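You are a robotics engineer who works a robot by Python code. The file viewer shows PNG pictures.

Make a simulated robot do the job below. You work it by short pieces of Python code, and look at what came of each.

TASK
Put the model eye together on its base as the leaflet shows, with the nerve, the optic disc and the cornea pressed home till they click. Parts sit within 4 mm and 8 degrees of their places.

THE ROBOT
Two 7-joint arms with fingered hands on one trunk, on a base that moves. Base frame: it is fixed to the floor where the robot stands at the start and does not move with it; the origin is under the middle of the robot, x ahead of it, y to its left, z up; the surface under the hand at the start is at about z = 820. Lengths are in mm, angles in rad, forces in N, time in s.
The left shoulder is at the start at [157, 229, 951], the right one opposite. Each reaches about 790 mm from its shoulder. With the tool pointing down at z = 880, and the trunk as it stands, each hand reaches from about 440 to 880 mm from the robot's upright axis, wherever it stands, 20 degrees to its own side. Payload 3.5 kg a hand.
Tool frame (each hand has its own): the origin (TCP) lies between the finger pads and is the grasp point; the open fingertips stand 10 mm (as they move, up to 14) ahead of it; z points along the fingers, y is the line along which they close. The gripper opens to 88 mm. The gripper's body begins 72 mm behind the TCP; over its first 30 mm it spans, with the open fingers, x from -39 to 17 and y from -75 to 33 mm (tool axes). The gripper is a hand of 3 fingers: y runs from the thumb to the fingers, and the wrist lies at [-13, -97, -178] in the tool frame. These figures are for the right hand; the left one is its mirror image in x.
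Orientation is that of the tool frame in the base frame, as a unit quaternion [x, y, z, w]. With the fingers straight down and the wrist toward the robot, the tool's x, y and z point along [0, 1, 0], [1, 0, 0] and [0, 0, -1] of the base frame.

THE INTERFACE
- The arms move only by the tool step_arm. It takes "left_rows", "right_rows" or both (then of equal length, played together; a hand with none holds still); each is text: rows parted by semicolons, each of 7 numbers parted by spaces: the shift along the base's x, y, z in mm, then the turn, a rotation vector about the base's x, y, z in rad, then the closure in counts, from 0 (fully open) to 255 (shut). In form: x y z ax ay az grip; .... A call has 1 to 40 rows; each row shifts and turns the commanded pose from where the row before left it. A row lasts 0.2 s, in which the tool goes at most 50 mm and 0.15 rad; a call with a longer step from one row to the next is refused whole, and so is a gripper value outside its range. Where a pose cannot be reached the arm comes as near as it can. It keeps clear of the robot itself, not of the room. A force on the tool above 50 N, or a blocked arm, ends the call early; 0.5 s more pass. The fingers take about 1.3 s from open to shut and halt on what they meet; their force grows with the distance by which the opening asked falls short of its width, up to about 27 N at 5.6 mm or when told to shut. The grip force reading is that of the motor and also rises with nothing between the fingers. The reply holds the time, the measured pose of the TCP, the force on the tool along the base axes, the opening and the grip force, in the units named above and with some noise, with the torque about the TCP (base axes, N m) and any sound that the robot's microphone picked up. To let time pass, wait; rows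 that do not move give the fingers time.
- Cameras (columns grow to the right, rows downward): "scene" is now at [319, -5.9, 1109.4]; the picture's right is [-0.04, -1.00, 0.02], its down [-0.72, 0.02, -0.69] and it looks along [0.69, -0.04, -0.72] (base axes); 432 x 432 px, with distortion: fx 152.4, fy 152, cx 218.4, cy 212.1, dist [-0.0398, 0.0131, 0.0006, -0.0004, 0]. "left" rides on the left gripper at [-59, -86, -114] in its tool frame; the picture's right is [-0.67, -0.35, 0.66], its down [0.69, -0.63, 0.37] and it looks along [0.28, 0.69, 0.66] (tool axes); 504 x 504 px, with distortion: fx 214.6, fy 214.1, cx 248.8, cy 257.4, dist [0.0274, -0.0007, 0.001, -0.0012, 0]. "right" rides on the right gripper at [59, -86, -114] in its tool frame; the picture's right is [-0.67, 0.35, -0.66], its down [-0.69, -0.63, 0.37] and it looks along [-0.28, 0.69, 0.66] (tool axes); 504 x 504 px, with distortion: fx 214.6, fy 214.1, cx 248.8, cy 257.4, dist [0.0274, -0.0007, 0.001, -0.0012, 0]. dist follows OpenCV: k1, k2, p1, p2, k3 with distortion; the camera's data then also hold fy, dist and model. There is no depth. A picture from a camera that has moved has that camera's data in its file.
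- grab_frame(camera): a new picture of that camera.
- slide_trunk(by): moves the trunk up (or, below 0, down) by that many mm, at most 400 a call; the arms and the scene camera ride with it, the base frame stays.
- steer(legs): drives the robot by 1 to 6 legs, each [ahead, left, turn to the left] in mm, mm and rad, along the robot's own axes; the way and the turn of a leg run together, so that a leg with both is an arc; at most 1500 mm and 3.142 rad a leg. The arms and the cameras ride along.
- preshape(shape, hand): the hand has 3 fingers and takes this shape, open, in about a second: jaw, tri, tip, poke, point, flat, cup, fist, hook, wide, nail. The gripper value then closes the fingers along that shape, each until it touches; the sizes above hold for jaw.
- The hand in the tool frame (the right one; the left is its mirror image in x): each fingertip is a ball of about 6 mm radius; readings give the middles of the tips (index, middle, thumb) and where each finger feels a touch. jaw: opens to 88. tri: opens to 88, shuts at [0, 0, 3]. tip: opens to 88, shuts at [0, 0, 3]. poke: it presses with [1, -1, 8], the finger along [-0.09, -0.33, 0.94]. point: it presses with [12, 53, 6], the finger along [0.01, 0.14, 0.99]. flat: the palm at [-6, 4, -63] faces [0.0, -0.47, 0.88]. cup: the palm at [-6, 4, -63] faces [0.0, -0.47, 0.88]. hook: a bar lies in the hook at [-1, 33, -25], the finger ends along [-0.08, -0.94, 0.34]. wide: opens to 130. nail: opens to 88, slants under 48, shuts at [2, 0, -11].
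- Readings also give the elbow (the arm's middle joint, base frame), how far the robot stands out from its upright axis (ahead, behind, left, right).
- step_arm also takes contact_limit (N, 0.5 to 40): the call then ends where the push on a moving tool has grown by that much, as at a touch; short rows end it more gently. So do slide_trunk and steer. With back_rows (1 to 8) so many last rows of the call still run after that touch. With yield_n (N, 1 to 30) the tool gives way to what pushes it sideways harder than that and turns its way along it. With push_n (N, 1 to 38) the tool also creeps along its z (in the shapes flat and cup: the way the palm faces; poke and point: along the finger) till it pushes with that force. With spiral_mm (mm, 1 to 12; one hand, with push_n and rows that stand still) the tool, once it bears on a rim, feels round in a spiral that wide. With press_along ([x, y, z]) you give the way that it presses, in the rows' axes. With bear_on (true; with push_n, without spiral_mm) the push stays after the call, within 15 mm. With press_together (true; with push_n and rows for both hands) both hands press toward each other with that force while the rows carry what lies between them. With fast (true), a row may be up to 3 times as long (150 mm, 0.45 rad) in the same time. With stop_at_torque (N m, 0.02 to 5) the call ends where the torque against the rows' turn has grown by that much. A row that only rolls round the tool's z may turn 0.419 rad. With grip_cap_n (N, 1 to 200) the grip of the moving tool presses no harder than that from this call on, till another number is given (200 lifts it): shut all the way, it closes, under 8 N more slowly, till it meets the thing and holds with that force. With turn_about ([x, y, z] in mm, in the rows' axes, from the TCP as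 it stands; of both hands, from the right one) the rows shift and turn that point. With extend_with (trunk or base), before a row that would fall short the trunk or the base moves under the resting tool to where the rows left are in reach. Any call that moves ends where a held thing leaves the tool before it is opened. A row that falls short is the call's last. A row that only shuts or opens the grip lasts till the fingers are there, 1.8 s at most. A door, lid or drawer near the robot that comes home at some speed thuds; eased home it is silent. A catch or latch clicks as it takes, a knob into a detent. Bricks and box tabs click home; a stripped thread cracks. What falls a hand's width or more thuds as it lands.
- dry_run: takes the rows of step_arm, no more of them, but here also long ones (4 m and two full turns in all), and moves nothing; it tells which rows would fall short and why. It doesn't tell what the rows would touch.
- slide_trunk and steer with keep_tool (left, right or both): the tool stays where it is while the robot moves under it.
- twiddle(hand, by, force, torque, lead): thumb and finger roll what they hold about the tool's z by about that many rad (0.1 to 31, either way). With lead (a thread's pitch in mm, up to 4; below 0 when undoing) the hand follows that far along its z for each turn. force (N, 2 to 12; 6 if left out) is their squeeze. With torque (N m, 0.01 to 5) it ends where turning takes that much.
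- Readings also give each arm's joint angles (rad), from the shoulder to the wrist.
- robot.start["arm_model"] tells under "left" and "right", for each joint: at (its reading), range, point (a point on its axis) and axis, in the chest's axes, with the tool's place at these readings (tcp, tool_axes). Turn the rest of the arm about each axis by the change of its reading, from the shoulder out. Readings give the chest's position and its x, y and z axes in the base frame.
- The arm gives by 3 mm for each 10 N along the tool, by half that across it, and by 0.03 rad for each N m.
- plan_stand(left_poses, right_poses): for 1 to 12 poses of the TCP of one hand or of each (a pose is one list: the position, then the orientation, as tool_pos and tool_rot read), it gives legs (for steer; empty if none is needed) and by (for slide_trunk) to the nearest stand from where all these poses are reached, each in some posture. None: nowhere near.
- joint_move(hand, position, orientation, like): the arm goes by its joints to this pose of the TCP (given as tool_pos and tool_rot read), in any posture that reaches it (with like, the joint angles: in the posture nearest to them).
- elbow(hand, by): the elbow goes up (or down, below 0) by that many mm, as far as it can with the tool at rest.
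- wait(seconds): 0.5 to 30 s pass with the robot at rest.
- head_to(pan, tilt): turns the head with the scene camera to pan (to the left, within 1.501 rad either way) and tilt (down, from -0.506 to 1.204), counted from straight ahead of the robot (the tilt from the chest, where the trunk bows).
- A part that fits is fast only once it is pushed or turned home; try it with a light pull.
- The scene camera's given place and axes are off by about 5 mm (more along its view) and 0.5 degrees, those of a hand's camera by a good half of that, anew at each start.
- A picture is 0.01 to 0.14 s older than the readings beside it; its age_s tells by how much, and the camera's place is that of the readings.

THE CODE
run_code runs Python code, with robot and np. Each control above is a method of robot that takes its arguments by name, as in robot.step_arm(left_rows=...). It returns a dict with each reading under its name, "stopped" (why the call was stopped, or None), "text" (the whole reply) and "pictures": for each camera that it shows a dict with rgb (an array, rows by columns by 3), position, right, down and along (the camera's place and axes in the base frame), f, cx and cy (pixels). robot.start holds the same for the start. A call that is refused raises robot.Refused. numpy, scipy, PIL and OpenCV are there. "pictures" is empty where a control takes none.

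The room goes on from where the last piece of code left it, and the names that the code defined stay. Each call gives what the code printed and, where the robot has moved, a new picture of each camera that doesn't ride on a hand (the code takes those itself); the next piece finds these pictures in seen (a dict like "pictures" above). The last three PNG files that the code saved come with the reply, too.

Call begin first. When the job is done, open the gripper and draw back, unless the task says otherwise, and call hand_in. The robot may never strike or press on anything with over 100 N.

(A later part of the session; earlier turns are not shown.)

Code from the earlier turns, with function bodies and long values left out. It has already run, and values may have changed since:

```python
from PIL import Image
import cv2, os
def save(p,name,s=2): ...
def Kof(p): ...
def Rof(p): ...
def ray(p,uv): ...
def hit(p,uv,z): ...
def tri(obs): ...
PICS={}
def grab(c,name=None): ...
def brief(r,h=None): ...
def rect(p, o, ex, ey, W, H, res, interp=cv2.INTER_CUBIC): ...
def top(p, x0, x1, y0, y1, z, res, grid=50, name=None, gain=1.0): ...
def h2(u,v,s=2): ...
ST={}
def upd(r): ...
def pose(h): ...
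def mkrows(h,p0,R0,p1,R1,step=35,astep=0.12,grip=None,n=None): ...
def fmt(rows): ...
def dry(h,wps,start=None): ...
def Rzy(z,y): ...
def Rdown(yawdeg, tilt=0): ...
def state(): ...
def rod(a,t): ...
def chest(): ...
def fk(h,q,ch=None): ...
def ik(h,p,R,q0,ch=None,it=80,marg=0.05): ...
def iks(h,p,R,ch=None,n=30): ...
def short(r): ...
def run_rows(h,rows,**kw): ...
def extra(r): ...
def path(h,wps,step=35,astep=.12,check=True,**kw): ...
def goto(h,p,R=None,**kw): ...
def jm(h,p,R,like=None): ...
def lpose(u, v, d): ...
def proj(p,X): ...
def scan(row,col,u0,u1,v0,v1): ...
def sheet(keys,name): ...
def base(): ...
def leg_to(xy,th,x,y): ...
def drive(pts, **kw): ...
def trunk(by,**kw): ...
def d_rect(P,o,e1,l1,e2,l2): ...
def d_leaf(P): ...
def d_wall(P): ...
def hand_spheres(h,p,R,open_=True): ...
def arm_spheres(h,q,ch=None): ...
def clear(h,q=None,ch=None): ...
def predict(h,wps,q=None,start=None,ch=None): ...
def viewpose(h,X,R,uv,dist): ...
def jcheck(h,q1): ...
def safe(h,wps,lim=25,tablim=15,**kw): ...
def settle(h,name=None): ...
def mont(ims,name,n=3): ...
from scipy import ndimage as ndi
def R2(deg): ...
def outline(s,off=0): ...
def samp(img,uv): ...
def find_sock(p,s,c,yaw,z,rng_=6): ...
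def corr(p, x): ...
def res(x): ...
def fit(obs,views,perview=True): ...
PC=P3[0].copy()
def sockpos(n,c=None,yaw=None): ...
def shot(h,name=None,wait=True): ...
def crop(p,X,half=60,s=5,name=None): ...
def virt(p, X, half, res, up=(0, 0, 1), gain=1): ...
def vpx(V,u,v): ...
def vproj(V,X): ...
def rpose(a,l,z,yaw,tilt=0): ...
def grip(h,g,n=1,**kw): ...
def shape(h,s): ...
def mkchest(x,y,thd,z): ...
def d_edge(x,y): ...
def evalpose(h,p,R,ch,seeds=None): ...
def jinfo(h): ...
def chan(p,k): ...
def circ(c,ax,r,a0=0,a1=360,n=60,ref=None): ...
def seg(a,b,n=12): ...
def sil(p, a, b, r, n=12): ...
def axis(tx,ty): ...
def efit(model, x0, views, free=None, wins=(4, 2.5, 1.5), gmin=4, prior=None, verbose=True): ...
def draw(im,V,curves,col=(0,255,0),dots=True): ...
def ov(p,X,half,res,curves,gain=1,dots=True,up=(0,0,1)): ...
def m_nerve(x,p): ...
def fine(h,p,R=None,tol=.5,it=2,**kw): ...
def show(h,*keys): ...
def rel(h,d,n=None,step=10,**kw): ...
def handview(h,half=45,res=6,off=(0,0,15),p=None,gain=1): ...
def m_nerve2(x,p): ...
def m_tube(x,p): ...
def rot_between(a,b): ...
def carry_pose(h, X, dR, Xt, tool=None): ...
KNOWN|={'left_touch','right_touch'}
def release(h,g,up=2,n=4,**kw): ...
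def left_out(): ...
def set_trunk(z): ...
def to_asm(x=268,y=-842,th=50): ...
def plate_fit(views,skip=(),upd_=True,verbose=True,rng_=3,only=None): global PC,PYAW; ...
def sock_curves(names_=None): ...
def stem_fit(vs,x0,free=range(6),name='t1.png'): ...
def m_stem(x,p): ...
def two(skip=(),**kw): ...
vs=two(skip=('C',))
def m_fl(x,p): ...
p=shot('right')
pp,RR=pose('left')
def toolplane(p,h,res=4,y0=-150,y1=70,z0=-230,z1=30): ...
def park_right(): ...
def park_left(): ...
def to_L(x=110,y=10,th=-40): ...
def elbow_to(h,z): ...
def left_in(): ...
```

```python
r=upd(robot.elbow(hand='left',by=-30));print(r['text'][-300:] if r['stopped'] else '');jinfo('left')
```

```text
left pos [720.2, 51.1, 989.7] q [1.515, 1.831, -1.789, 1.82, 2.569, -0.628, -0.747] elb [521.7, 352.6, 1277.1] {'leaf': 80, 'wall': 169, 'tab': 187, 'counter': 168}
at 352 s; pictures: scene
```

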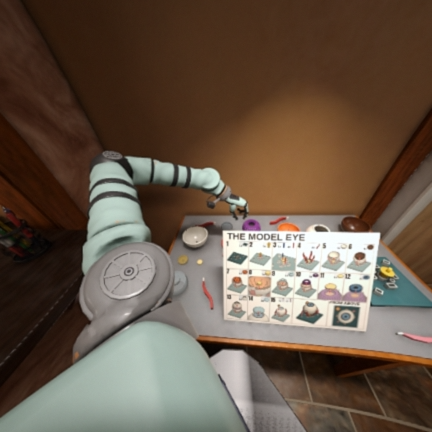

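```python
r=upd(robot.elbow(hand='left',by=-50));jinfo('left')
Rr_=Rdown(-85,0)
safe('left',[([715,-20,930],Rdown(-75,0))]);a=shot('left');jinfo('left')
safe('left',[([677,-62,905],Rr_)]);b=shot('left');jinfo('left')
def m_rod(ch,lo=3,hi=22):
    def m(x,p):
        t=x[:3];ax=axis(x[3],x[4]);v=p['position']-t;v/=np.linalg.norm(v)
        up=ax-v*(ax@v)
        return [(s,ch,1) for s in sil(p,t-ax*hi,t-ax*lo,x[5],12)]+[(circ(t-ax*x[5],v,x[5],-50,50,6,up),ch,1)]
    return m
xr=efit(m_rod('red'),[676.5,-66.7,864,0,0,3],[a,b],prior=lambda x:np.r_[x[3:5]*.2,(x[2]-864)*.5])
xb=efit(m_rod('blue'),[684.6,-120.8,864,0,0,3],[a,b],prior=lambda x:np.r_[x[3:5]*.2,(x[2]-864)*.5])
mont([ov(p,[680,-90,860],50,5.5,m_rod('red')(xr,p)+m_rod('blue')(xb,p)) for p in (a,b)],'t1.png',2)
```

```text
left pos [721.8, 51.3, 989.5] q [0.372, 1.728, -0.489, 1.785, 2.354, -0.798, -0.487] elb [518.3, 369.8, 1227.1] {'leaf': 79, 'wall': 169, 'tab': 186, 'counter': 116}
left pos [714.3, -19.9, 929.8] q [0.661, 1.442, -0.724, 1.77, 1.836, -0.888, -0.005] elb [559.3, 322.2, 1163.0] {'leaf': 64, 'wall': 189, 'tab': 125, 'counter': 97}
left pos [675.7, -62.2, 904.6] q [0.7, 1.312, -0.77, 1.789, 1.78, -0.929, -0.049] elb [567.9, 296.0, 1132.1] {'leaf': 51, 'wall': 215, 'tab': 99, 'counter': 104}
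fit [677.22 -66.44 864.89   1.31   0.16   2.8 ] n 63 med 0.17 sd [0.33 0.54 0.81 1.29 1.71 0.07]
fit [ 685.26 -123.28  862.94    0.34   -0.12    3.07] n 63 med 0.09 sd [0.34 0.76 0.9  0.96 1.8  0.07]
at 357 s; pictures: scene, t1.png
```

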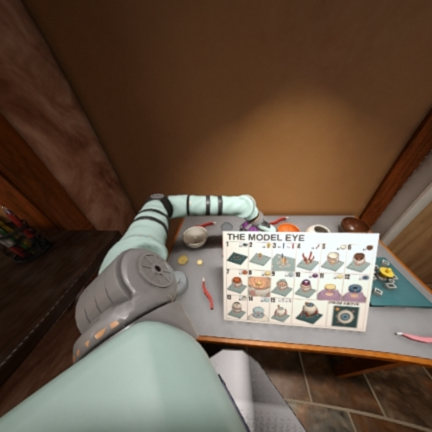

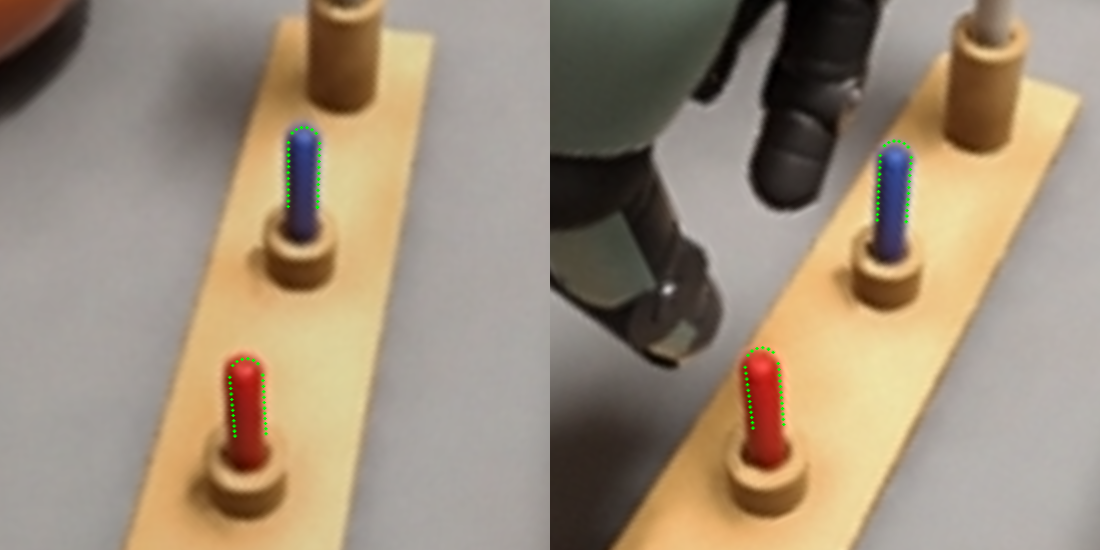

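```python
def intool(h,X,p=None):
    pp,RR=p['tools'][h] if p else pose(h);return RR.inv().apply(np.array(X,float)-pp)
def nudge(h,p,R=None,tol=.45,it=3,**kw):
    for i in range(it):
        state();p0,R0=pose(h);R=R if R is not None else R0
        if np.linalg.norm(p0-p)<tol and (R*R0.inv()).magnitude()<.008: break
        r=goto(h,p,R,check=False,step=4,**kw)
        if r['stopped']: break
    state()
fine('left',[677.1,-66.4,882],Rr_)
r=goto('left',[677.1,-66.4,861],Rr_,step=4,contact_limit=2.5);nudge('left',np.array([677.1,-66.4,859.]),Rr_);show('left');jinfo('left')
c=shot('left');x=efit(m_rod('red',12,24),[677.1,-66.5,864.5,0,0,2.9],[c],free=[0,1]);print(intool('left',x[:3]-[0,0,8],c))
Image.fromarray(ov(c,[677,-66,855],30,10,m_rod('red',12,24)(x,c))).save('t1.png')
```

```text
left pos [677.1, -65.9, 858.5] F [-0.5, 0.8, -1.0] T [0.0, 0.02, -0.01] open 17.6 gf 0.0 tips [[-0.4, 14.4, 2.6], [7.9, -3.3, -38.8], [-0.6, -16.0, 2.3]]
left pos [677.1, -65.9, 858.5] q [0.656, 1.218, -0.798, 1.707, 1.698, -0.866, -0.105] elb [561.9, 285.1, 1103.6] {'leaf': 59, 'wall': 215, 'tab': 53, 'counter': 103}
fit [676.63 -68.45 864.5    0.     0.     2.9 ] n 30 med 0.13 sd [0.18 0.2 ]
[-0.714  2.492  2.   ]
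at 365 s; pictures: scene, t1.png
```

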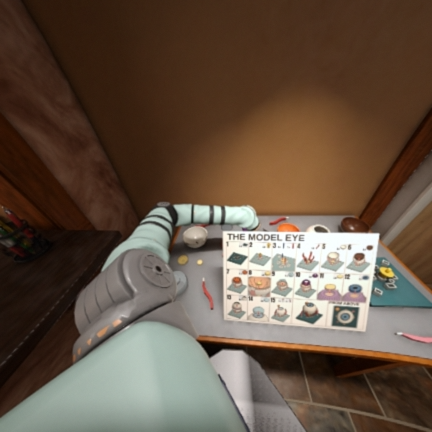

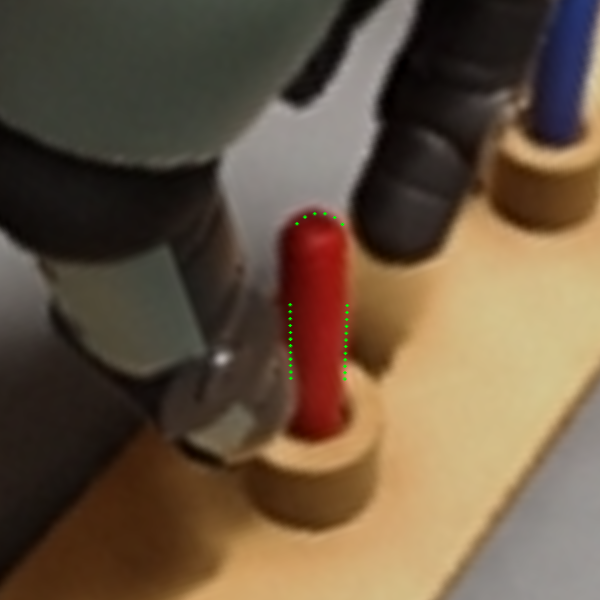

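```python
rel('left',Rr_.apply([0,2,0]),n=2)
r=grip('left',255,grip_cap_n=6);state();show('left');print(ST.get('left_touch'));i1=handview('left',30,9,off=(0,0,8))
r=rel('left',[0,0,22],step=3,contact_limit=4);state();show('left');print(ST.get('left_touch'));i2=handview('left',30,9,off=(0,0,8))
mont([i1,i2],'t1.png',2)
```

```text
left pos [677.0, -68.8, 859.8] F [-0.5, -0.7, 1.4] T [0.01, -0.03, 0.0] open 0.0 gf 3.0 tips [[-0.7, 3.7, 4.2], [7.1, -3.1, -45.3], [0.5, -9.8, 3.1]]
[[0.2, 0.7, 4.0], None, [1.0, -5.6, 3.8]]
left pos [676.7, -69.3, 881.5] F [-0.5, -0.2, 0.7] T [-0.01, -0.01, -0.03] open 0.0 gf 2.8 tips [[-0.4, 4.7, 4.0], [7.3, -2.7, -45.0], [0.1, -10.2, 3.3]]
[[-0.4, 0.5, 4.1], None, [0.4, -4.0, 3.9]]
at 371 s; pictures: scene, t1.png
```

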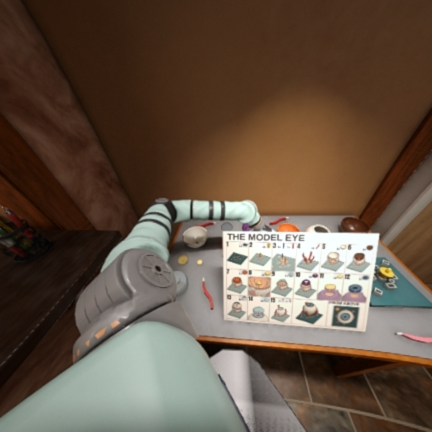

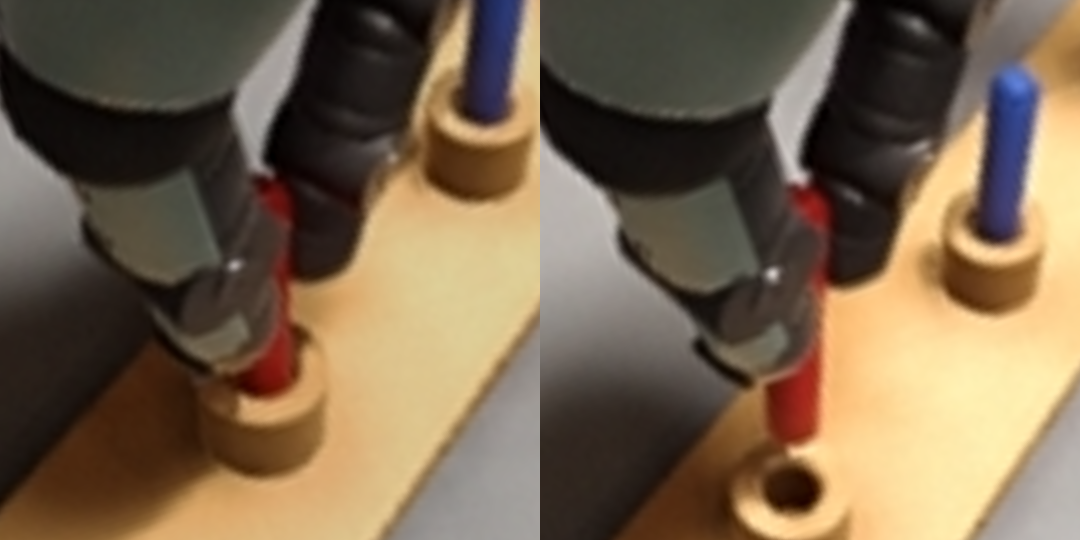

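```python
safe('left',[([690,-30,950],Rdown(-82,0))]);left_out();show('left')
to_asm();set_trunk(1120);upd(robot.head_to(pan=0,tilt=.7));show('left')
RL=Rdown(-27,0);sp=sockpos('red');print(sp)
w=[([520,-520,1130],Rdown(0,5)),([sp[0],sp[1],1000],Rdown(-15,0)),([sp[0],sp[1],925],RL)];print(predict('left',w))
safe('left',w[:2]);jinfo('left')
def observe(X,yaw=125,tilt=40,uv=(95,300),d=235,via=None):
    RO=Rdown(yaw,tilt);po=viewpose('right',X,RO,uv,d)
    safe('right',([(via,RO)] if via is not None else [])+[(po,RO)]);jinfo('right')
observe([sp[0],sp[1],868],via=[740,-620,1080],d=245)
safe('left',w[2:]);jinfo('left')
vs=two(skip=('C',))
mont([ov(p,[sp[0],sp[1],885],55,5,sock_curves()) for p in vs],'t1.png',2)
```

```text
>> {'heard': 'thud, thud'}
left pos [552.4, -123.0, 1220.4] F [-0.7, 1.1, 0.4] T [-0.02, -0.01, 0.0] open 0.0 gf 5.9 tips [[-1.3, 2.2, 2.8], [6.6, -1.9, -49.7], [-0.1, -6.3, 1.9]]
base [269.7, -842.9, 0.861] stopped None out [459.0, 262.0, 552.0, 578.0]
chest [287.0, -821.2, 1116.3] pitch 10.3 [-196.0, 258.0] None
left pos [421.0, -403.5, 1154.4] F [0.3, -0.4, -0.3] T [0.01, 0.03, 0.02] open 0.0 gf 6.2 tips [[-1.3, 2.2, 2.8], [6.6, -1.9, -49.7], [-0.1, -6.3, 1.9]]
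[ 609.219 -489.866  855.47 ]
({'leaf': 67, 'wall': 339, 'tab': 118, 'counter': 671, 'err': 0.0}, array([ 1.327,  0.637, -0.928,  1.717,  1.757, -1.378,  0.306]))
left pos [606.5, -490.6, 999.6] q [1.508, 0.726, -0.942, 1.822, 1.78, -1.436, 0.682] elb [259.4, -342.3, 1104.3] {'leaf': 98, 'wall': 344, 'tab': 195, 'counter': 685}
right pos [702.9, -497.5, 977.3] q [0.822, 0.833, -0.377, 1.686, 2.258, -1.063, -0.602] elb [764.5, -915.8, 966.8] {'leaf': 158, 'wall': 91, 'tab': 90, 'counter': 909}
left pos [606.8, -491.5, 925.7] q [1.34, 0.661, -0.951, 1.751, 1.756, -1.353, 0.323] elb [255.1, -352.9, 1049.1] {'leaf': 72, 'wall': 349, 'tab': 120, 'counter': 691}
plate [ 623.49 -470.34   10.47] n [7, 8] med res 0.13 bad []
at 399 s; pictures: scene, t1.png
```

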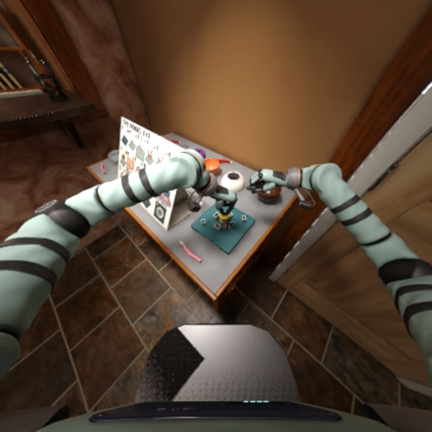

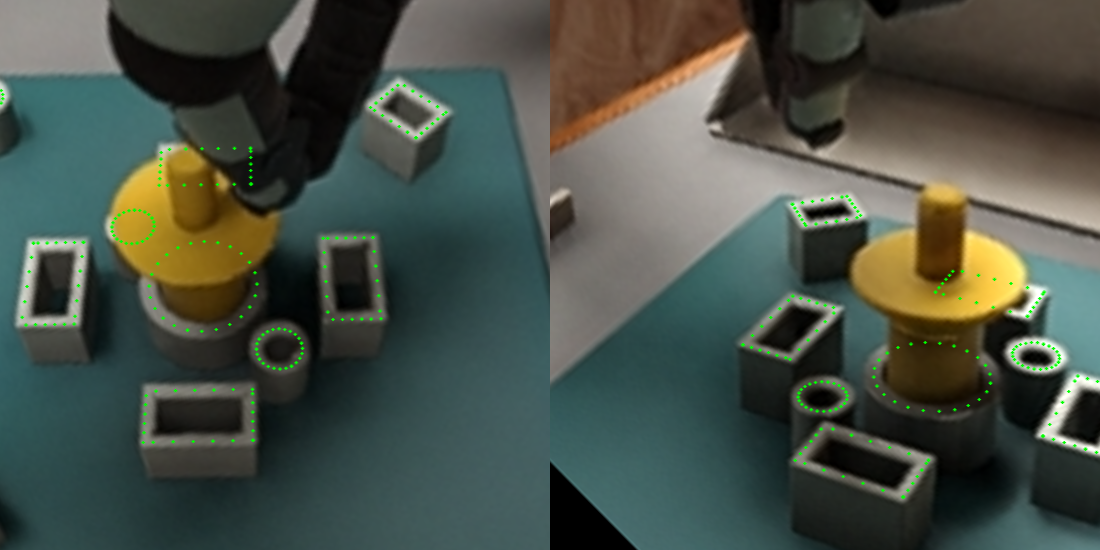

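```python
HALT=[True]
def extra(r):
    e={k:v for k,v in r.items() if k not in KNOWN and not k.endswith('torque') and not k.startswith('stopped in row')}
    if e: print('  >>',e)
    if HALT[0] and 'heard' in r and 'snap' not in r['heard'] and 'click' not in r['heard']: raise RuntimeError('heard '+r['heard'])
safe('left',[([600,-500,1000],Rdown(-15,0)),([520,-520,1130],Rdown(0,5))]);park_left();grip('left',120)
safe('right',[([730,-500,1050],Rdown(100,15)),([745,-320,1030],Rdown(100,15))]);a=shot('right','f1')
save(a,'right.png')
```

```text
at 408 s; pictures: scene, right.png
```

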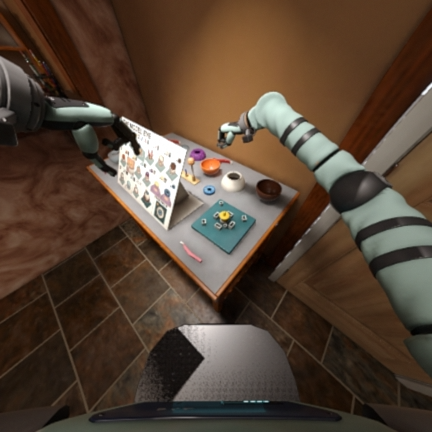

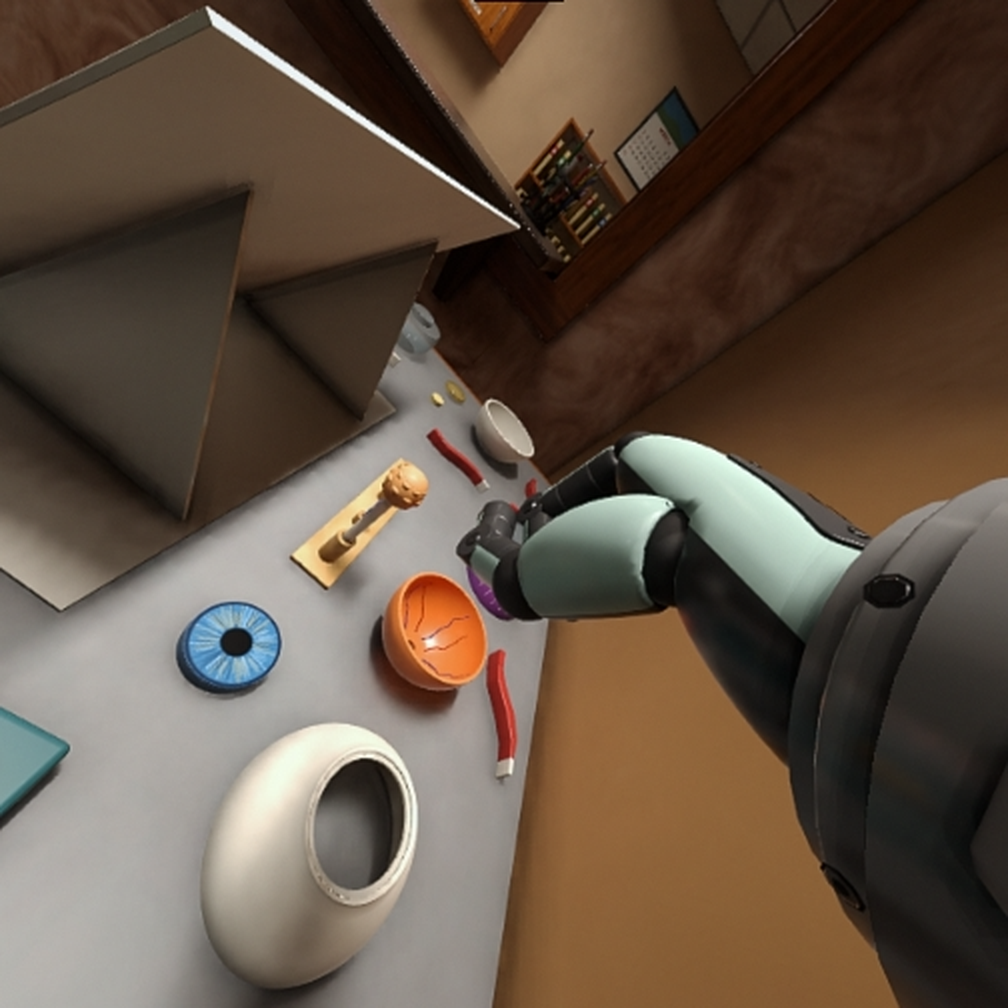

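```python
safe('right',[([730,-520,1080],Rdown(100,15))]);park_right()
safe('left',[([300,-380,1100],Rdown(75,10))]);a=shot('left','f2');save(a,'left.png')
upd(robot.head_to(pan=.7,tilt=.7));p=shot('scene','f3');save(np.clip(p['rgb']*1.3,0,255).astype(np.uint8),'scene.png',2)
```

```text
Traceback (most recent call last):
  File "code61", line 3, in <module>
    safe('left',[([300,-380,1100],Rdown(75,10))]);a=shot('left','f2');save(a,'left.png')
    ~~~~^^^^^^^^^^^^^^^^^^^^^^^^^^^^^^^^^^^^^^^^^
  File "code21", line 6, in safe
    r=path(h,wps,**kw); c=clear(h)
  File "code7", line 19, in path
    if s: raise RuntimeError('dry: '+str(s))
          ^^^^^^^^^^^^^^^^^^^^^^^^^^^^^^^^^^
RuntimeError: dry: {'left hand would fall short': 'row 3, 4 (row 3: joint 4 at its end (1 is at the shoulder); short by 12.0 mm and 0.087 rad; another posture of the arm reaches the last pose; with extend_with the robot looks for a place from which the rows are in reach)'}
at 411 s; pictures: scene
```

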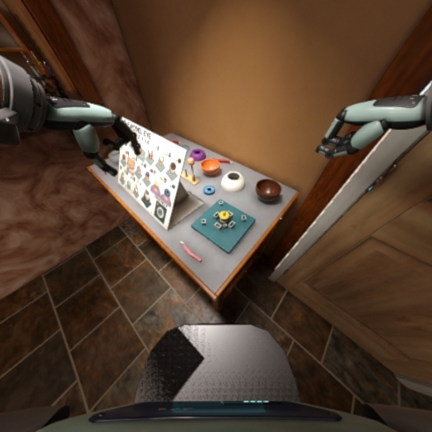

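```python
upd(robot.head_to(pan=.8,tilt=.75));p=shot('scene','f3');save(np.clip(p['rgb']*1.4,0,255).astype(np.uint8),'scene.png',2)
w=[([500,-600,1080],Rdown(110,15))];print(predict('right',w)[0],short(dry('right',w)))
safe('right',w);a=shot('right','f2');save(np.clip(a['rgb']*1.3,0,255).astype(np.uint8),'right.png')
```

```text
{'leaf': 224, 'wall': 132, 'tab': 215, 'counter': 967, 'err': 0.005} {}
at 416 s; pictures: scene, scene.png, right.png
```

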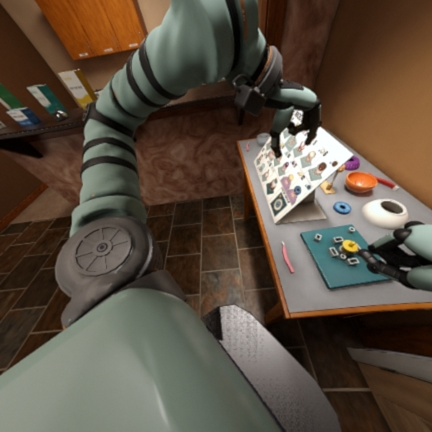

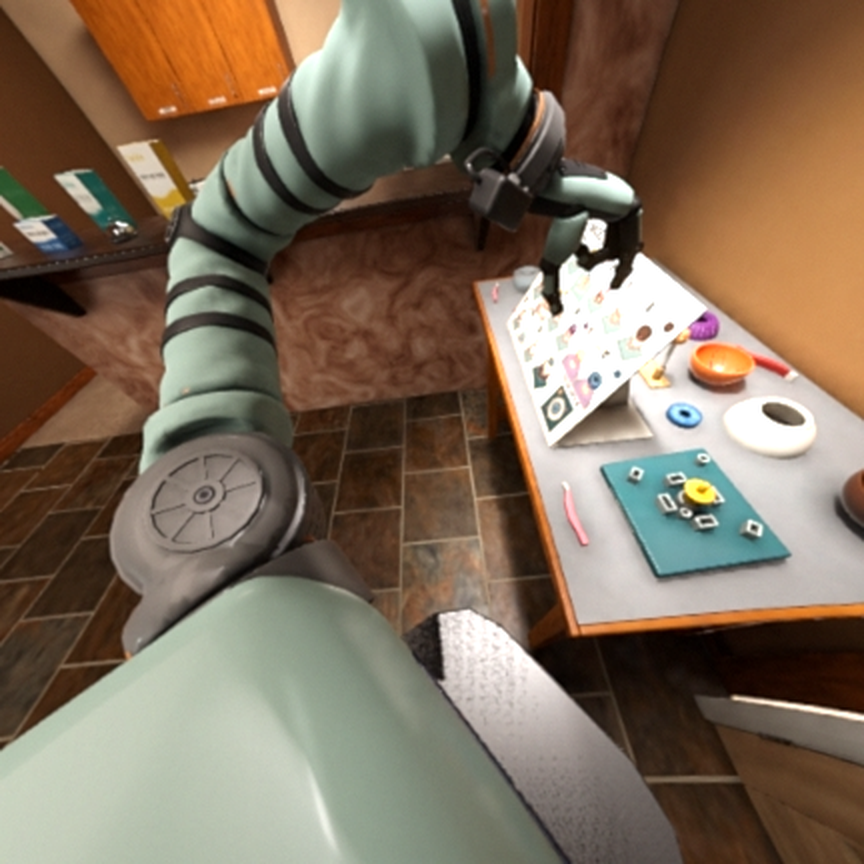

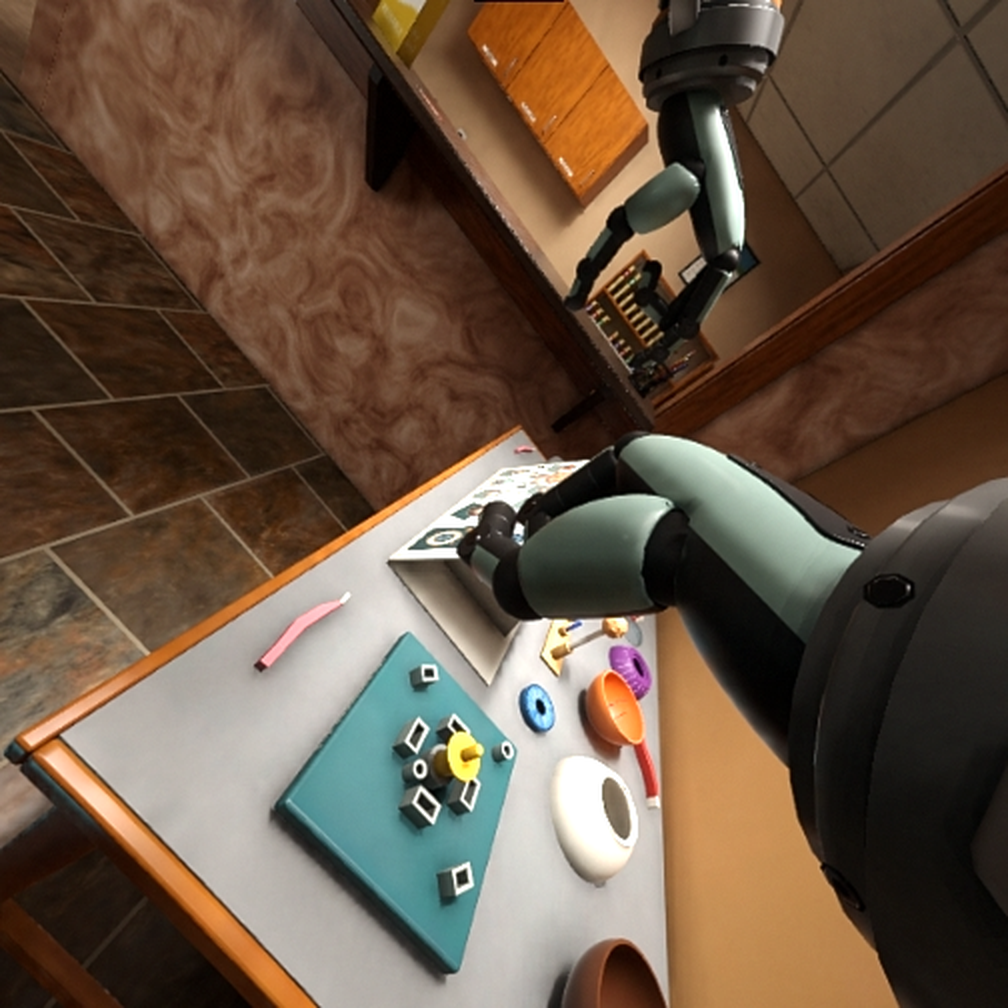

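```python
def redspecks(p,z=3):
    f=p['rgb'].astype(float);m=(f[...,0]>1.9*f[...,1]+8)&(f[...,0]>1.9*f[...,2]+8)&(f[...,1]<1.35*f[...,2]+4)
    lab,n=ndi.label(m)
    for i in range(1,n+1):
        yy,xx=np.nonzero(lab==i)
        if len(yy)>=2: print('  px',xx.mean().round(),yy.mean().round(),len(yy),'floor',hit(p,(xx.mean(),yy.mean()),z).round(),'table',hit(p,(xx.mean(),yy.mean()),823).round())
for k in ('f1','f2'): print(k);redspecks(PICS[k])
park_right()
set_trunk(1185);drive([('m',60,-840),('t',7),('m',30,-500)])
upd(robot.head_to(pan=.7,tilt=.9));p=shot('scene','f4');save(np.clip(p['rgb']*1.4,0,255).astype(np.uint8),'scene.png',2)
safe('right',[rpose(400,-120,1150,80,5)]);a=shot('right','f5');save(np.clip(a['rgb']*1.3,0,255).astype(np.uint8),'right.png');redspecks(a)
```

```text
192.0 37.0 5 floor [-6526. 10182.     3.] table [-1206.  2366.   823.]
  px 190.0 39.0 2 floor [-5962.  9345.     3.] table [-1056.  2145.   823.]
  px 195.0 40.0 2 floor [-6427. 10291.     3.] table [-1179.  2395.   823.]
  px 192.0 41.0 5 floor [-5864.  9341.     3.] table [-1030.  2144.   823.]
  px 194.0 48.0 2 floor [-5175.  8570.     3.] table [-848. 1940.  823.]
  px 188.0 50.0 2 floor [-4476.  7328.     3.] table [-663. 1611.  823.]
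  px 198.0 52.0 8 floor [-5215.  8880.     3.] table [-859. 2022.  823.]
  px 207.0 56.0 5 floor [-5916. 10670.     3.] table [-1044.  2495.   823.]
  px 218.0 73.0 2 floor [-4998. 10380.     3.] table [-801. 2419.  823.]
  px 375.0 78.0 6 floor [ 1125. -4371.     3.] table [  820. -1487.   823.]
  px 289.0 78.0 2 floor [  4973. -13998.      3.] table [ 1839. -4037.   823.]
  px 287.0 90.0 2 floor [  6513. -20373.      3.] table [ 2247. -5725.   823.]
  px 278.0 97.0 2 floor [ 16565. -53601.      3.] table [  4909. -14523.    823.]
  px 273.0 99.0 3 floor [ 184551. -596470.       3.] table [  49392. -158275.     823.]
  px 279.0 100.0 10 floor [ 20634. -68788.      3.] table [  5986. -18545.    823.]
  px 244.0 120.0 2 floor [-2240.  8310.     3.] table [ -71. 1871.  823.]
  px 257.0 123.0 6 floor [-2741. 11310.     3.] table [-203. 2665.  823.]
  px 251.0 131.0 4 floor [-1713.  7939.     3.] table [  69. 1773.  823.]
  px 250.0 135.0 58 floor [-1415.  7148.     3.] table [ 148. 1563.  823.]
  px 265.0 137.0 4 floor [-1833. 10610.     3.] table [  37. 2480.  823.]
  px 272.0 136.0 2 floor [-2317. 13632.     3.] table [ -91. 3280.  823.]
  px 274.0 139.0 3 floor [-2202. 14153.     3.] table [ -61. 3418.  823.]
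  px 266.0 139.0 2 floor [-1716. 10542.     3.] table [  68. 2462.  823.]
  px 270.0 141.0 21 floor [-1675. 11267.     3.] table [  79. 2654.  823.]
  px 256.0 141.0 4 floor [-1238.  7505.     3.] table [ 195. 1658.  823.]
  px 262.0 143.0 3 floor [-1261.  8495.     3.] table [ 188. 1920.  823.]
  px 260.0 145.0 4 floor [-1122.  7841.     3.] table [ 225. 1746.  823.]
  px 264.0 147.0 16 floor [-1074.  8271.     3.] table [ 238. 1860.  823.]
  px 268.0 146.0 3 floor [-1264.  9602.     3.] table [ 188. 2213.  823.]
  px 254.0 146.0 2 floor [-969. 6676.    3.] table [ 266. 1438.  823.]
  px 272.0 146.0 2 floor [-1334. 10517.     3.] table [ 169. 2455.  823.]
  px 258.0 149.0 3 floor [-877. 6874.    3.] table [ 290. 1491.  823.]
  px 264.0 151.0 39 floor [-840. 7652.    3.] table [ 300. 1697.  823.]
  px 262.0 156.0 2 floor [-610. 6770.    3.] table [ 361. 1463.  823.]
  px 270.0 156.0 2 floor [-648. 8061.    3.] table [ 351. 1805.  823.]
  px 227.0 228.0 167 floor [ 607. 1748.    3.] table [683. 133. 823.]
  px 265.0 244.0 29 floor [1086. 2354.    3.] table [810. 294. 823.]
  px 330.0 304.0 2 floor [2736. 3022.    3.] table [1247.  470.  823.]
  px 250.0 352.0 453 floor [1485.  733.    3.] table [ 916. -136.  823.]
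f2
  px 257.0 0.0 41 floor [ 7072. -8978.     3.] table [ 2434. -3169.   823.]
  px 280.0 0.0 2 floor [ 4794. -6666.     3.] table [ 1760. -2485.   823.]
  px 212.0 68.0 2 floor [-6830.  8449.     3.] table [-1681.  1989.   823.]
  px 213.0 81.0 141 floor [-5113.  6661.     3.] table [-1173.  1460.   823.]
  px 205.0 82.0 3 floor [-4411.  5521.     3.] table [-965. 1123.  823.]
  px 222.0 83.0 2 floor [-6046.  8392.     3.] table [-1449.  1972.   823.]
  px 224.0 95.0 153 floor [-4729.  6952.     3.] table [-1059.  1546.   823.]
  px 205.0 88.0 5 floor [-3993.  5091.     3.] table [-841.  995.  823.]
  px 222.0 91.0 4 floor [-5023.  7190.     3.] table [-1146.  1616.   823.]
  px 206.0 94.0 3 floor [-3597.  4724.     3.] table [-724.  887.  823.]
  px 246.0 113.0 2 floor [-4824.  8946.     3.] table [-1087.  2136.   823.]
  px 324.0 131.0 2 floor [  4170. -15145.      3.] table [ 1575. -4995.   823.]
  px 259.0 134.0 3 floor [-3701.  8788.     3.] table [-755. 2089.  823.]
  px 271.0 148.0 2 floor [-3131.  9338.     3.] table [-586. 2252.  823.]
  px 265.0 149.0 3 floor [-2584.  7491.     3.] table [-424. 1706.  823.]
  px 275.0 156.0 2 floor [-2603.  8885.     3.] table [-430. 2118.  823.]
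  px 320.0 166.0 2 floor [-195491. 1216983.       3.] table [-57524. 359709.    823.]
  px 284.0 171.0 30 floor [-1740.  8480.     3.] table [-174. 1998.  823.]
  px 277.0 170.0 6 floor [-1599.  7114.     3.] table [-133. 1594.  823.]
  px 275.0 172.0 10 floor [-1451.  6504.     3.] table [ -89. 1413.  823.]
  px 280.0 176.0 6 floor [-1325.  6887.     3.] table [ -51. 1527.  823.]
  px 285.0 178.0 6 floor [-1316.  7586.     3.] table [ -49. 1734.  823.]
  px 290.0 180.0 2 floor [-1292.  8437.     3.] table [ -42. 1986.  823.]
  px 288.0 181.0 2 floor [-1192.  7816.     3.] table [ -12. 1802.  823.]
  px 283.0 182.0 4 floor [-1031.  6594.     3.] table [  36. 1440.  823.]
  px 330.0 188.0 4 floor [-3060. 57138.     3.] table [ -565. 16401.   823.]
  px 313.0 213.0 6 floor [ 326. 8299.    3.] table [ 437. 1945.  823.]
  px 130.0 332.0 5 floor [427. -58.   3.] table [ 467. -529.  823.]
  px 317.0 348.0 3 floor [1803. 1641.    3.] table [875. -26. 823.]
  px 323.0 385.0 130 floor [1970. 1250.    3.] table [ 924. -142.  823.]
  px 31.0 428.0 5 floor [ 524. -485.    3.] table [ 496. -655.  823.]
  px 25.0 432.0 7 floor [ 519. -499.    3.] table [ 495. -659.  823.]
  px 16.0 434.0 2 floor [ 509. -515.    3.] table [ 492. -664.  823.]
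  px 313.0 478.0 16 floor [1963.  423.    3.] table [ 922. -387.  823.]
chest [270.4, -840.9, 1189.0] pitch 5.7 [-264.0, 191.0] None
base [40.1, -493.8, 0.105] stopped None out [463.0, 259.0, 548.0, 580.0]
  px 256.0 0.0 4 floor [-5869. 23266.     3.] table [-1782.  7622.   823.]
  px 266.0 0.0 3 floor [-8876. 37966.     3.] table [-2823. 12714.   823.]
  px 345.0 12.0 2 floor [   957. -11922.      3.] table [  583. -4566.   823.]
  px 265.0 52.0 2 floor [-1448. 10805.     3.] table [-251. 3306.  823.]
  px 229.0 60.0 4 floor [-1024.  5248.     3.] table [-104. 1381.  823.]
  px 225.0 62.0 9 floor [-974. 4833.    3.] table [ -86. 1238.  823.]
  px 232.0 63.0 4 floor [-966. 5301.    3.] table [ -84. 1400.  823.]
  px 228.0 70.0 12 floor [-809. 4658.    3.] table [ -29. 1177.  823.]
  px 236.0 72.0 11 floor [-762. 5122.    3.] table [ -13. 1338.  823.]
  px 233.0 72.0 3 floor [-775. 4883.    3.] table [ -18. 1255.  823.]
  px 233.0 77.0 6 floor [-668. 4620.    3.] table [  20. 1164.  823.]
  px 234.0 80.0 8 floor [-615. 4605.    3.] table [  38. 1159.  823.]
  px 239.0 80.0 5 floor [-592. 4906.    3.] table [  46. 1263.  823.]
  px 244.0 82.0 5 floor [-533. 5099.    3.] table [  66. 1330.  823.]
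  px 247.0 82.0 3 floor [-523. 5317.    3.] table [  70. 1405.  823.]
  px 312.0 82.0 2 floor [  832. 29690.     3.] table [ 539. 9848.  823.]
  px 237.0 84.0 3 floor [-536. 4564.    3.] table [  65. 1145.  823.]
  px 246.0 85.0 2 floor [-475. 5082.    3.] table [  86. 1324.  823.]
  px 307.0 86.0 4 floor [  619. 19720.     3.] table [ 465. 6394.  823.]
  px 289.0 92.0 2 floor [  144. 10243.     3.] table [ 301. 3112.  823.]
  px 300.0 94.0 6 floor [  536. 12780.     3.] table [ 436. 3990.  823.]
  px 264.0 104.0 2 floor [  32. 5390.    3.] table [ 262. 1431.  823.]
  px 254.0 108.0 2 floor [ -23. 4514.    3.] table [ 243. 1127.  823.]
  px 262.0 110.0 4 floor [  94. 4885.    3.] table [ 284. 1256.  823.]
  px 255.0 120.0 2 floor [ 173. 3998.    3.] table [311. 949. 823.]
  px 303.0 312.0 30 floor [1966.  811.    3.] table [ 932. -155.  823.]
  px 155.0 436.0 3 floor [ 959. -557.    3.] table [ 583. -629.  823.]
  px 159.0 437.0 3 floor [ 980. -554.    3.] table [ 590. -628.  823.]
  px 163.0 438.0 3 floor [1001. -552.    3.] table [ 598. -627.  823.]
  px 169.0 439.0 3 floor [1035. -548.    3.] table [ 609. -626.  823.]
  px 166.0 448.0 5 floor [1038. -579.    3.] table [ 611. -637.  823.]
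  px 173.0 456.0 8 floor [1086. -595.    3.] table [ 627. -642.  823.]
  px 160.0 460.0 4 floor [1030. -621.    3.] table [ 608. -651.  823.]
  px 158.0 464.0 2 floor [1028. -632.    3.] table [ 607. -655.  823.]
at 429 s; pictures: scene, scene.png, right.png
```

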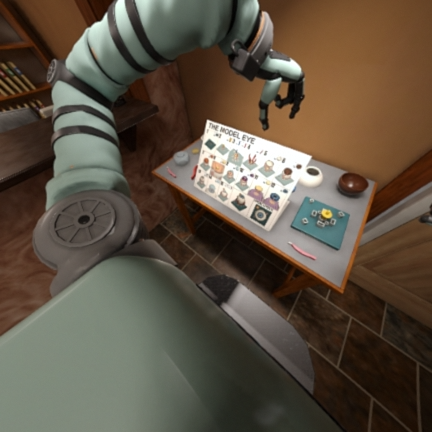

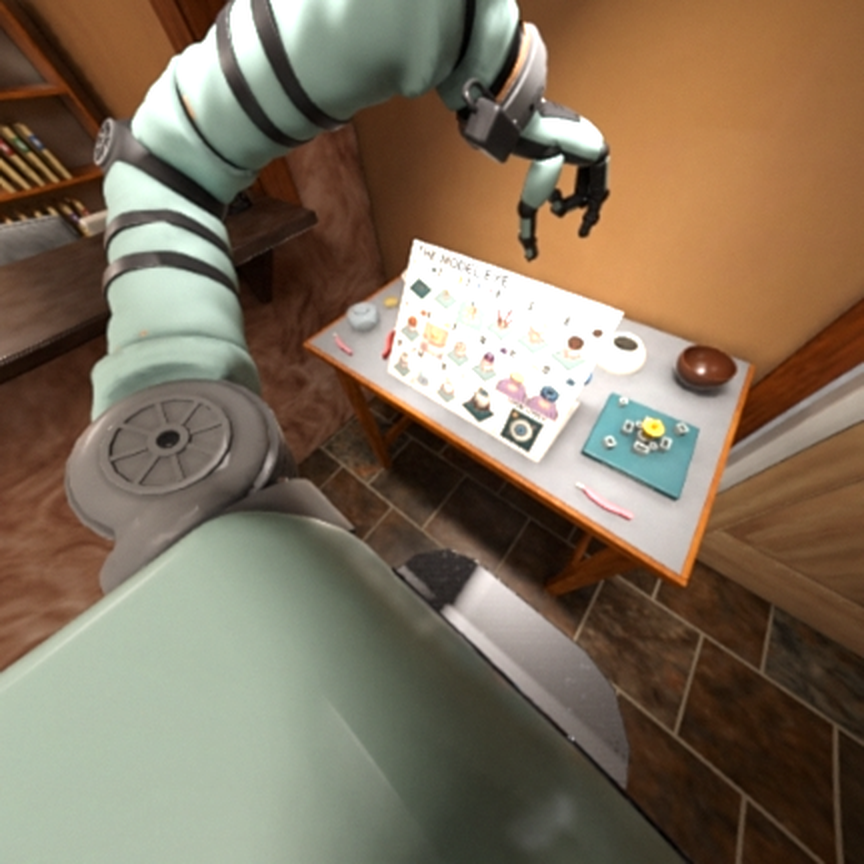

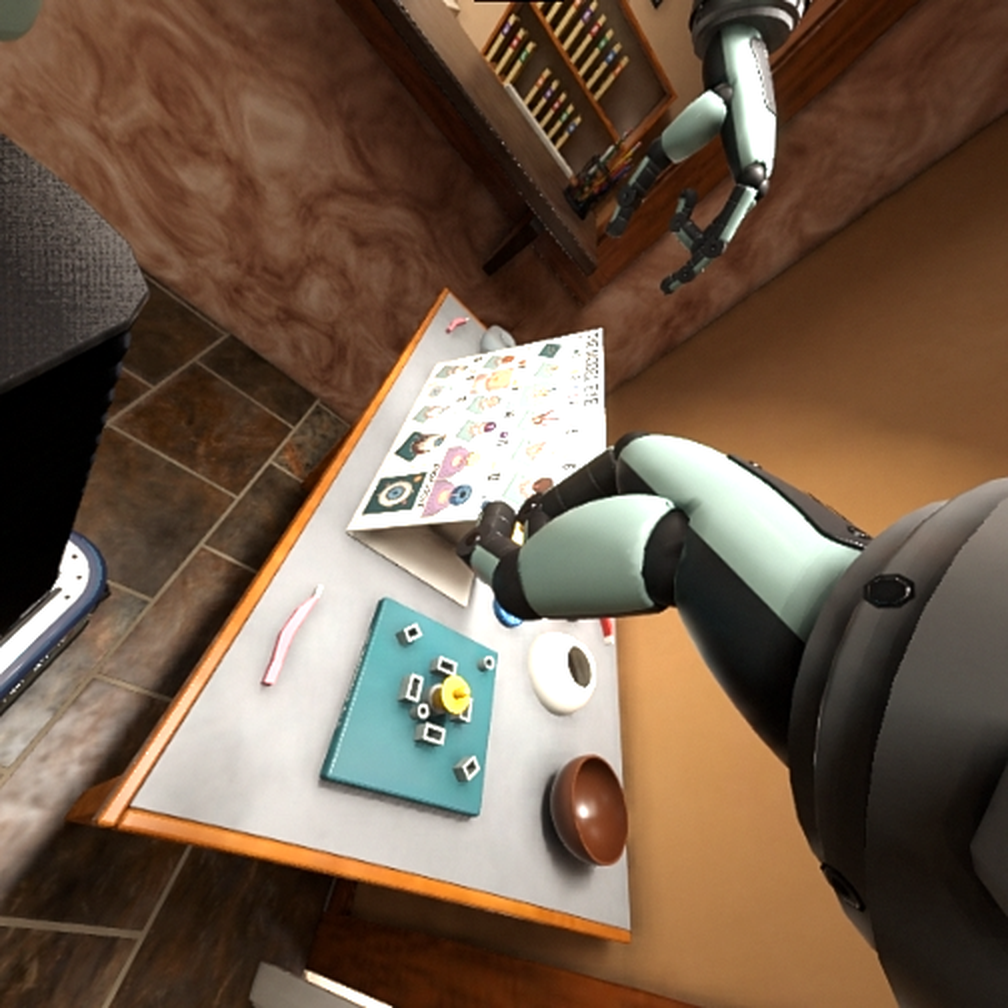

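```python
park_right();drive([('t',-40),('m',30,-100),('m',110,10)]);upd(robot.head_to(pan=.9,tilt=.6))
safe('left',[([640,90,1220],Rdown(-50,10))]);safe('left',[([730,100,1100],Rdown(-40,5))]);jinfo('left');a=shot('left','f6');save(a,'left.png')
```

```text
base [91.9, 21.9, -0.674] stopped None out [464.0, 239.0, 552.0, 575.0]
left pos [731.4, 100.8, 1099.5] q [1.091, 2.035, -1.052, 1.972, 1.892, -0.817, 0.571] elb [456.4, 395.2, 1308.1] {'leaf': 116, 'wall': 158, 'tab': 298, 'counter': 168}
at 442 s; pictures: scene, left.png
```

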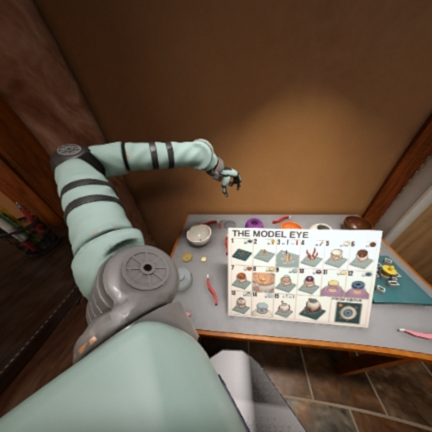

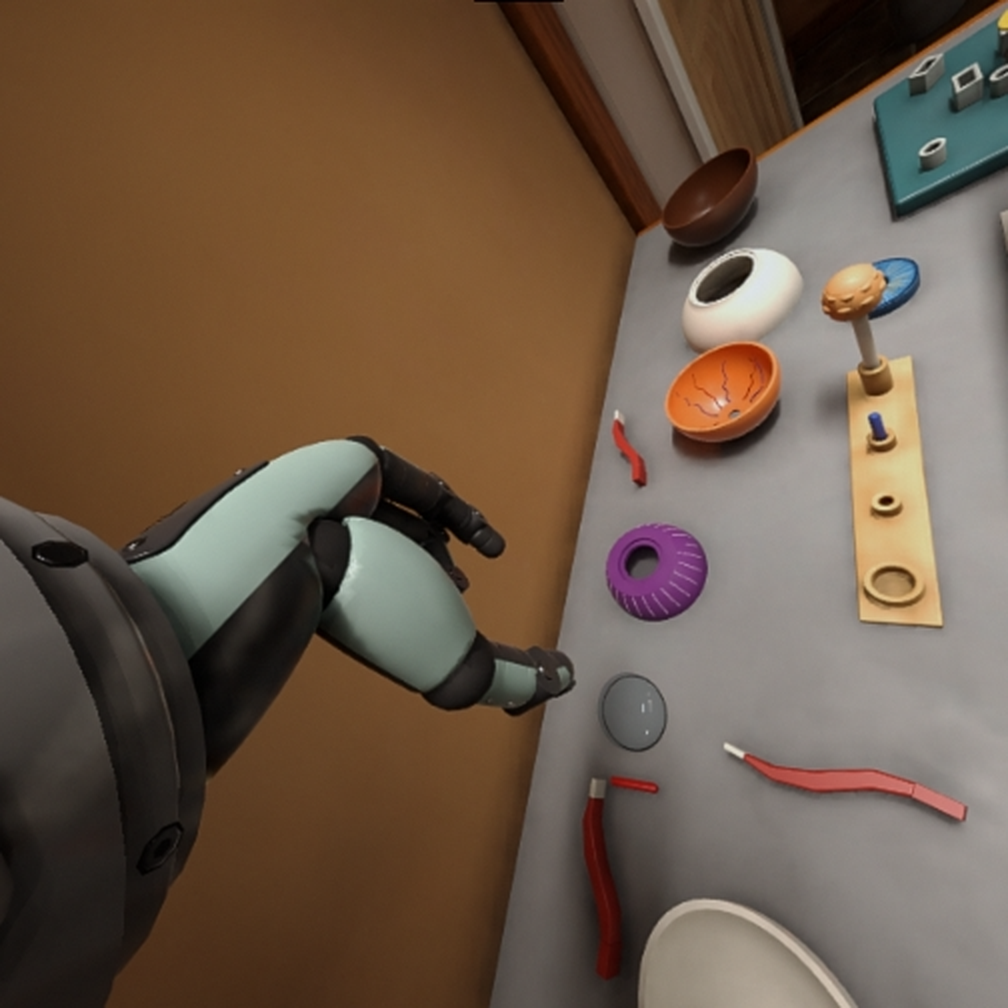

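```python
w=[([800,190,1000],Rdown(-20,0))];print(predict('left',w)[0],short(dry('left',w)))
safe('left',w);jinfo('left');b=shot('left','f7')
w=[([810,260,990],Rdown(20,0))];print(predict('left',w)[0],short(dry('left',w)))
safe('left',w);jinfo('left');c=shot('left','f8')
mont([top(q,620,940,60,380,823,2,grid=20) for q in (b,c)],'t1.png',2)
```

```text
{'leaf': 110, 'wall': 69, 'tab': 192, 'counter': 154, 'err': 0.0} {}
left pos [798.2, 190.1, 1000.4] q [0.913, 1.916, -1.183, 1.702, 1.703, -0.695, 0.738] elb [486.4, 385.3, 1277.9] {'leaf': 145, 'wall': 70, 'tab': 195, 'counter': 156}
{'leaf': 151, 'wall': 46, 'tab': 182, 'counter': 152, 'err': 0.0} {}
left pos [811.8, 259.2, 989.7] q [0.874, 1.899, -1.171, 1.681, 1.457, -1.072, 1.677] elb [483.6, 381.8, 1276.0] {'leaf': 193, 'wall': 45, 'tab': 185, 'counter': 153}
at 446 s; pictures: scene, t1.png
```

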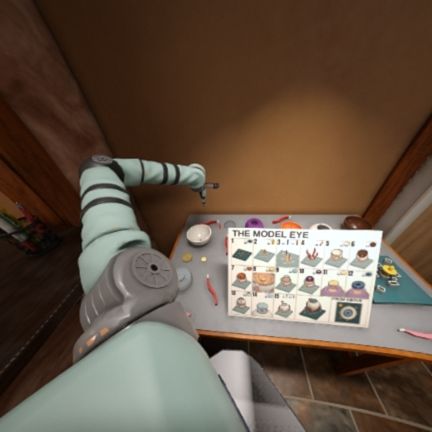

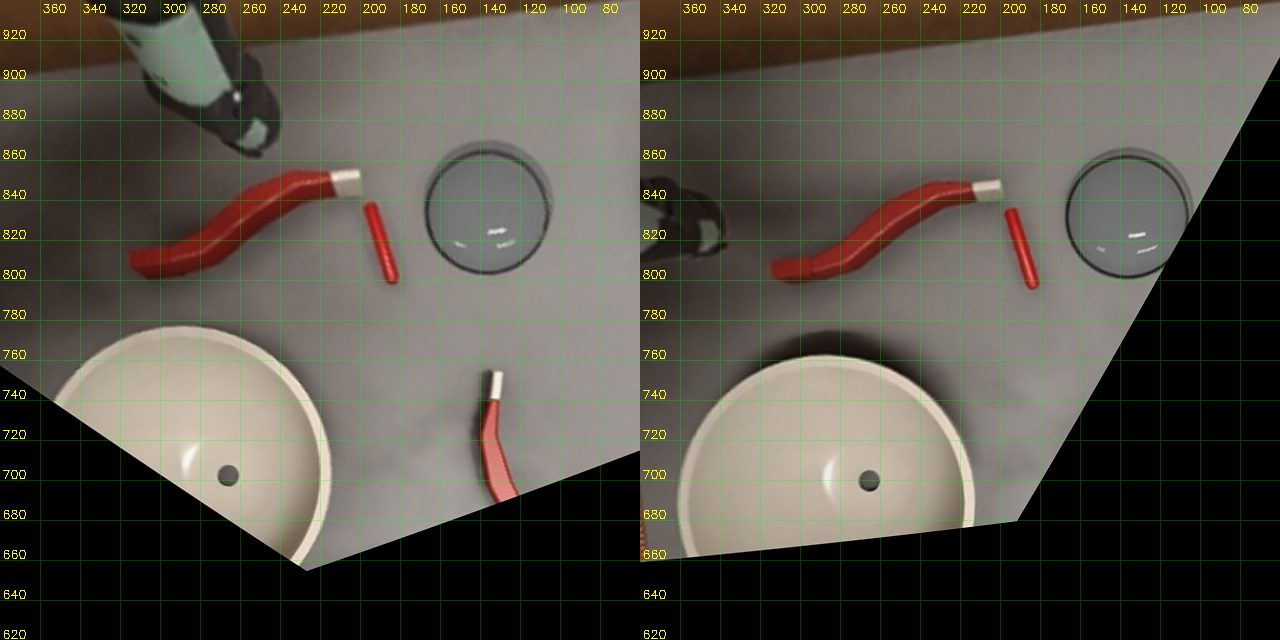

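```python
shape('left','nail');grip('left',200);show('left')
Rp=Rdown(-74.5,0)
w=[([800,200,950],Rdown(-40,0)),([817,190,900],Rp)];print(predict('left',w),short(dry('left',w)))
safe('left',w);jinfo('left')
def m_lrod(ch):
    def m(x,p):
        c=np.array([x[0],x[1],x[3]]);d=np.r_[R2(x[2])@[1,0],0];v=p['position']-c;v/=np.linalg.norm(v);u=d-v*(d@v)
        return [(s,ch,1) for s in sil(p,c-d*16,c+d*16,x[4],16)]+[(circ(c+d*(x[5]-x[4]),v,x[4],-50,50,6,u),ch,1),(circ(c-d*(x[5]-x[4]),v,x[4],-50,50,6,-u),ch,1)]
    return m
a=shot('left');xl=efit(m_lrod('red'),[817,189.5,15.5,823,3,20],[a],free=[0,1,2,4,5],wins=(6,3,1.5))
Image.fromarray(ov(a,[817,189,835],45,7,m_lrod('red')(xl,a))).save('t1.png')
```

```text
left pos [811.6, 258.8, 989.9] F [-0.1, 0.6, 0.1] T [0.03, -0.03, -0.01] open 19.7 gf 0.0 tips [[-2.4, 13.9, -10.9], [6.8, -3.7, -40.1], [-0.8, -16.5, -12.2]]
({'leaf': 162, 'wall': 46, 'tab': 93, 'counter': 92, 'err': 0.001}, array([ 0.742,  1.507, -1.062,  1.01 ,  2.799, -1.085, -1.048])) {}
left pos [814.8, 192.1, 900.1] q [0.674, 1.511, -0.958, 1.025, 2.766, -1.101, -1.023] elb [534.2, 345.7, 1172.6] {'leaf': 184, 'wall': 64, 'tab': 96, 'counter': 85}
fit [816.18 189.14  16.89 823.     3.22  20.57] n 44 med 0.07 sd [0.13 0.08 0.41 0.07 0.13]
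at 453 s; pictures: scene, t1.png
```

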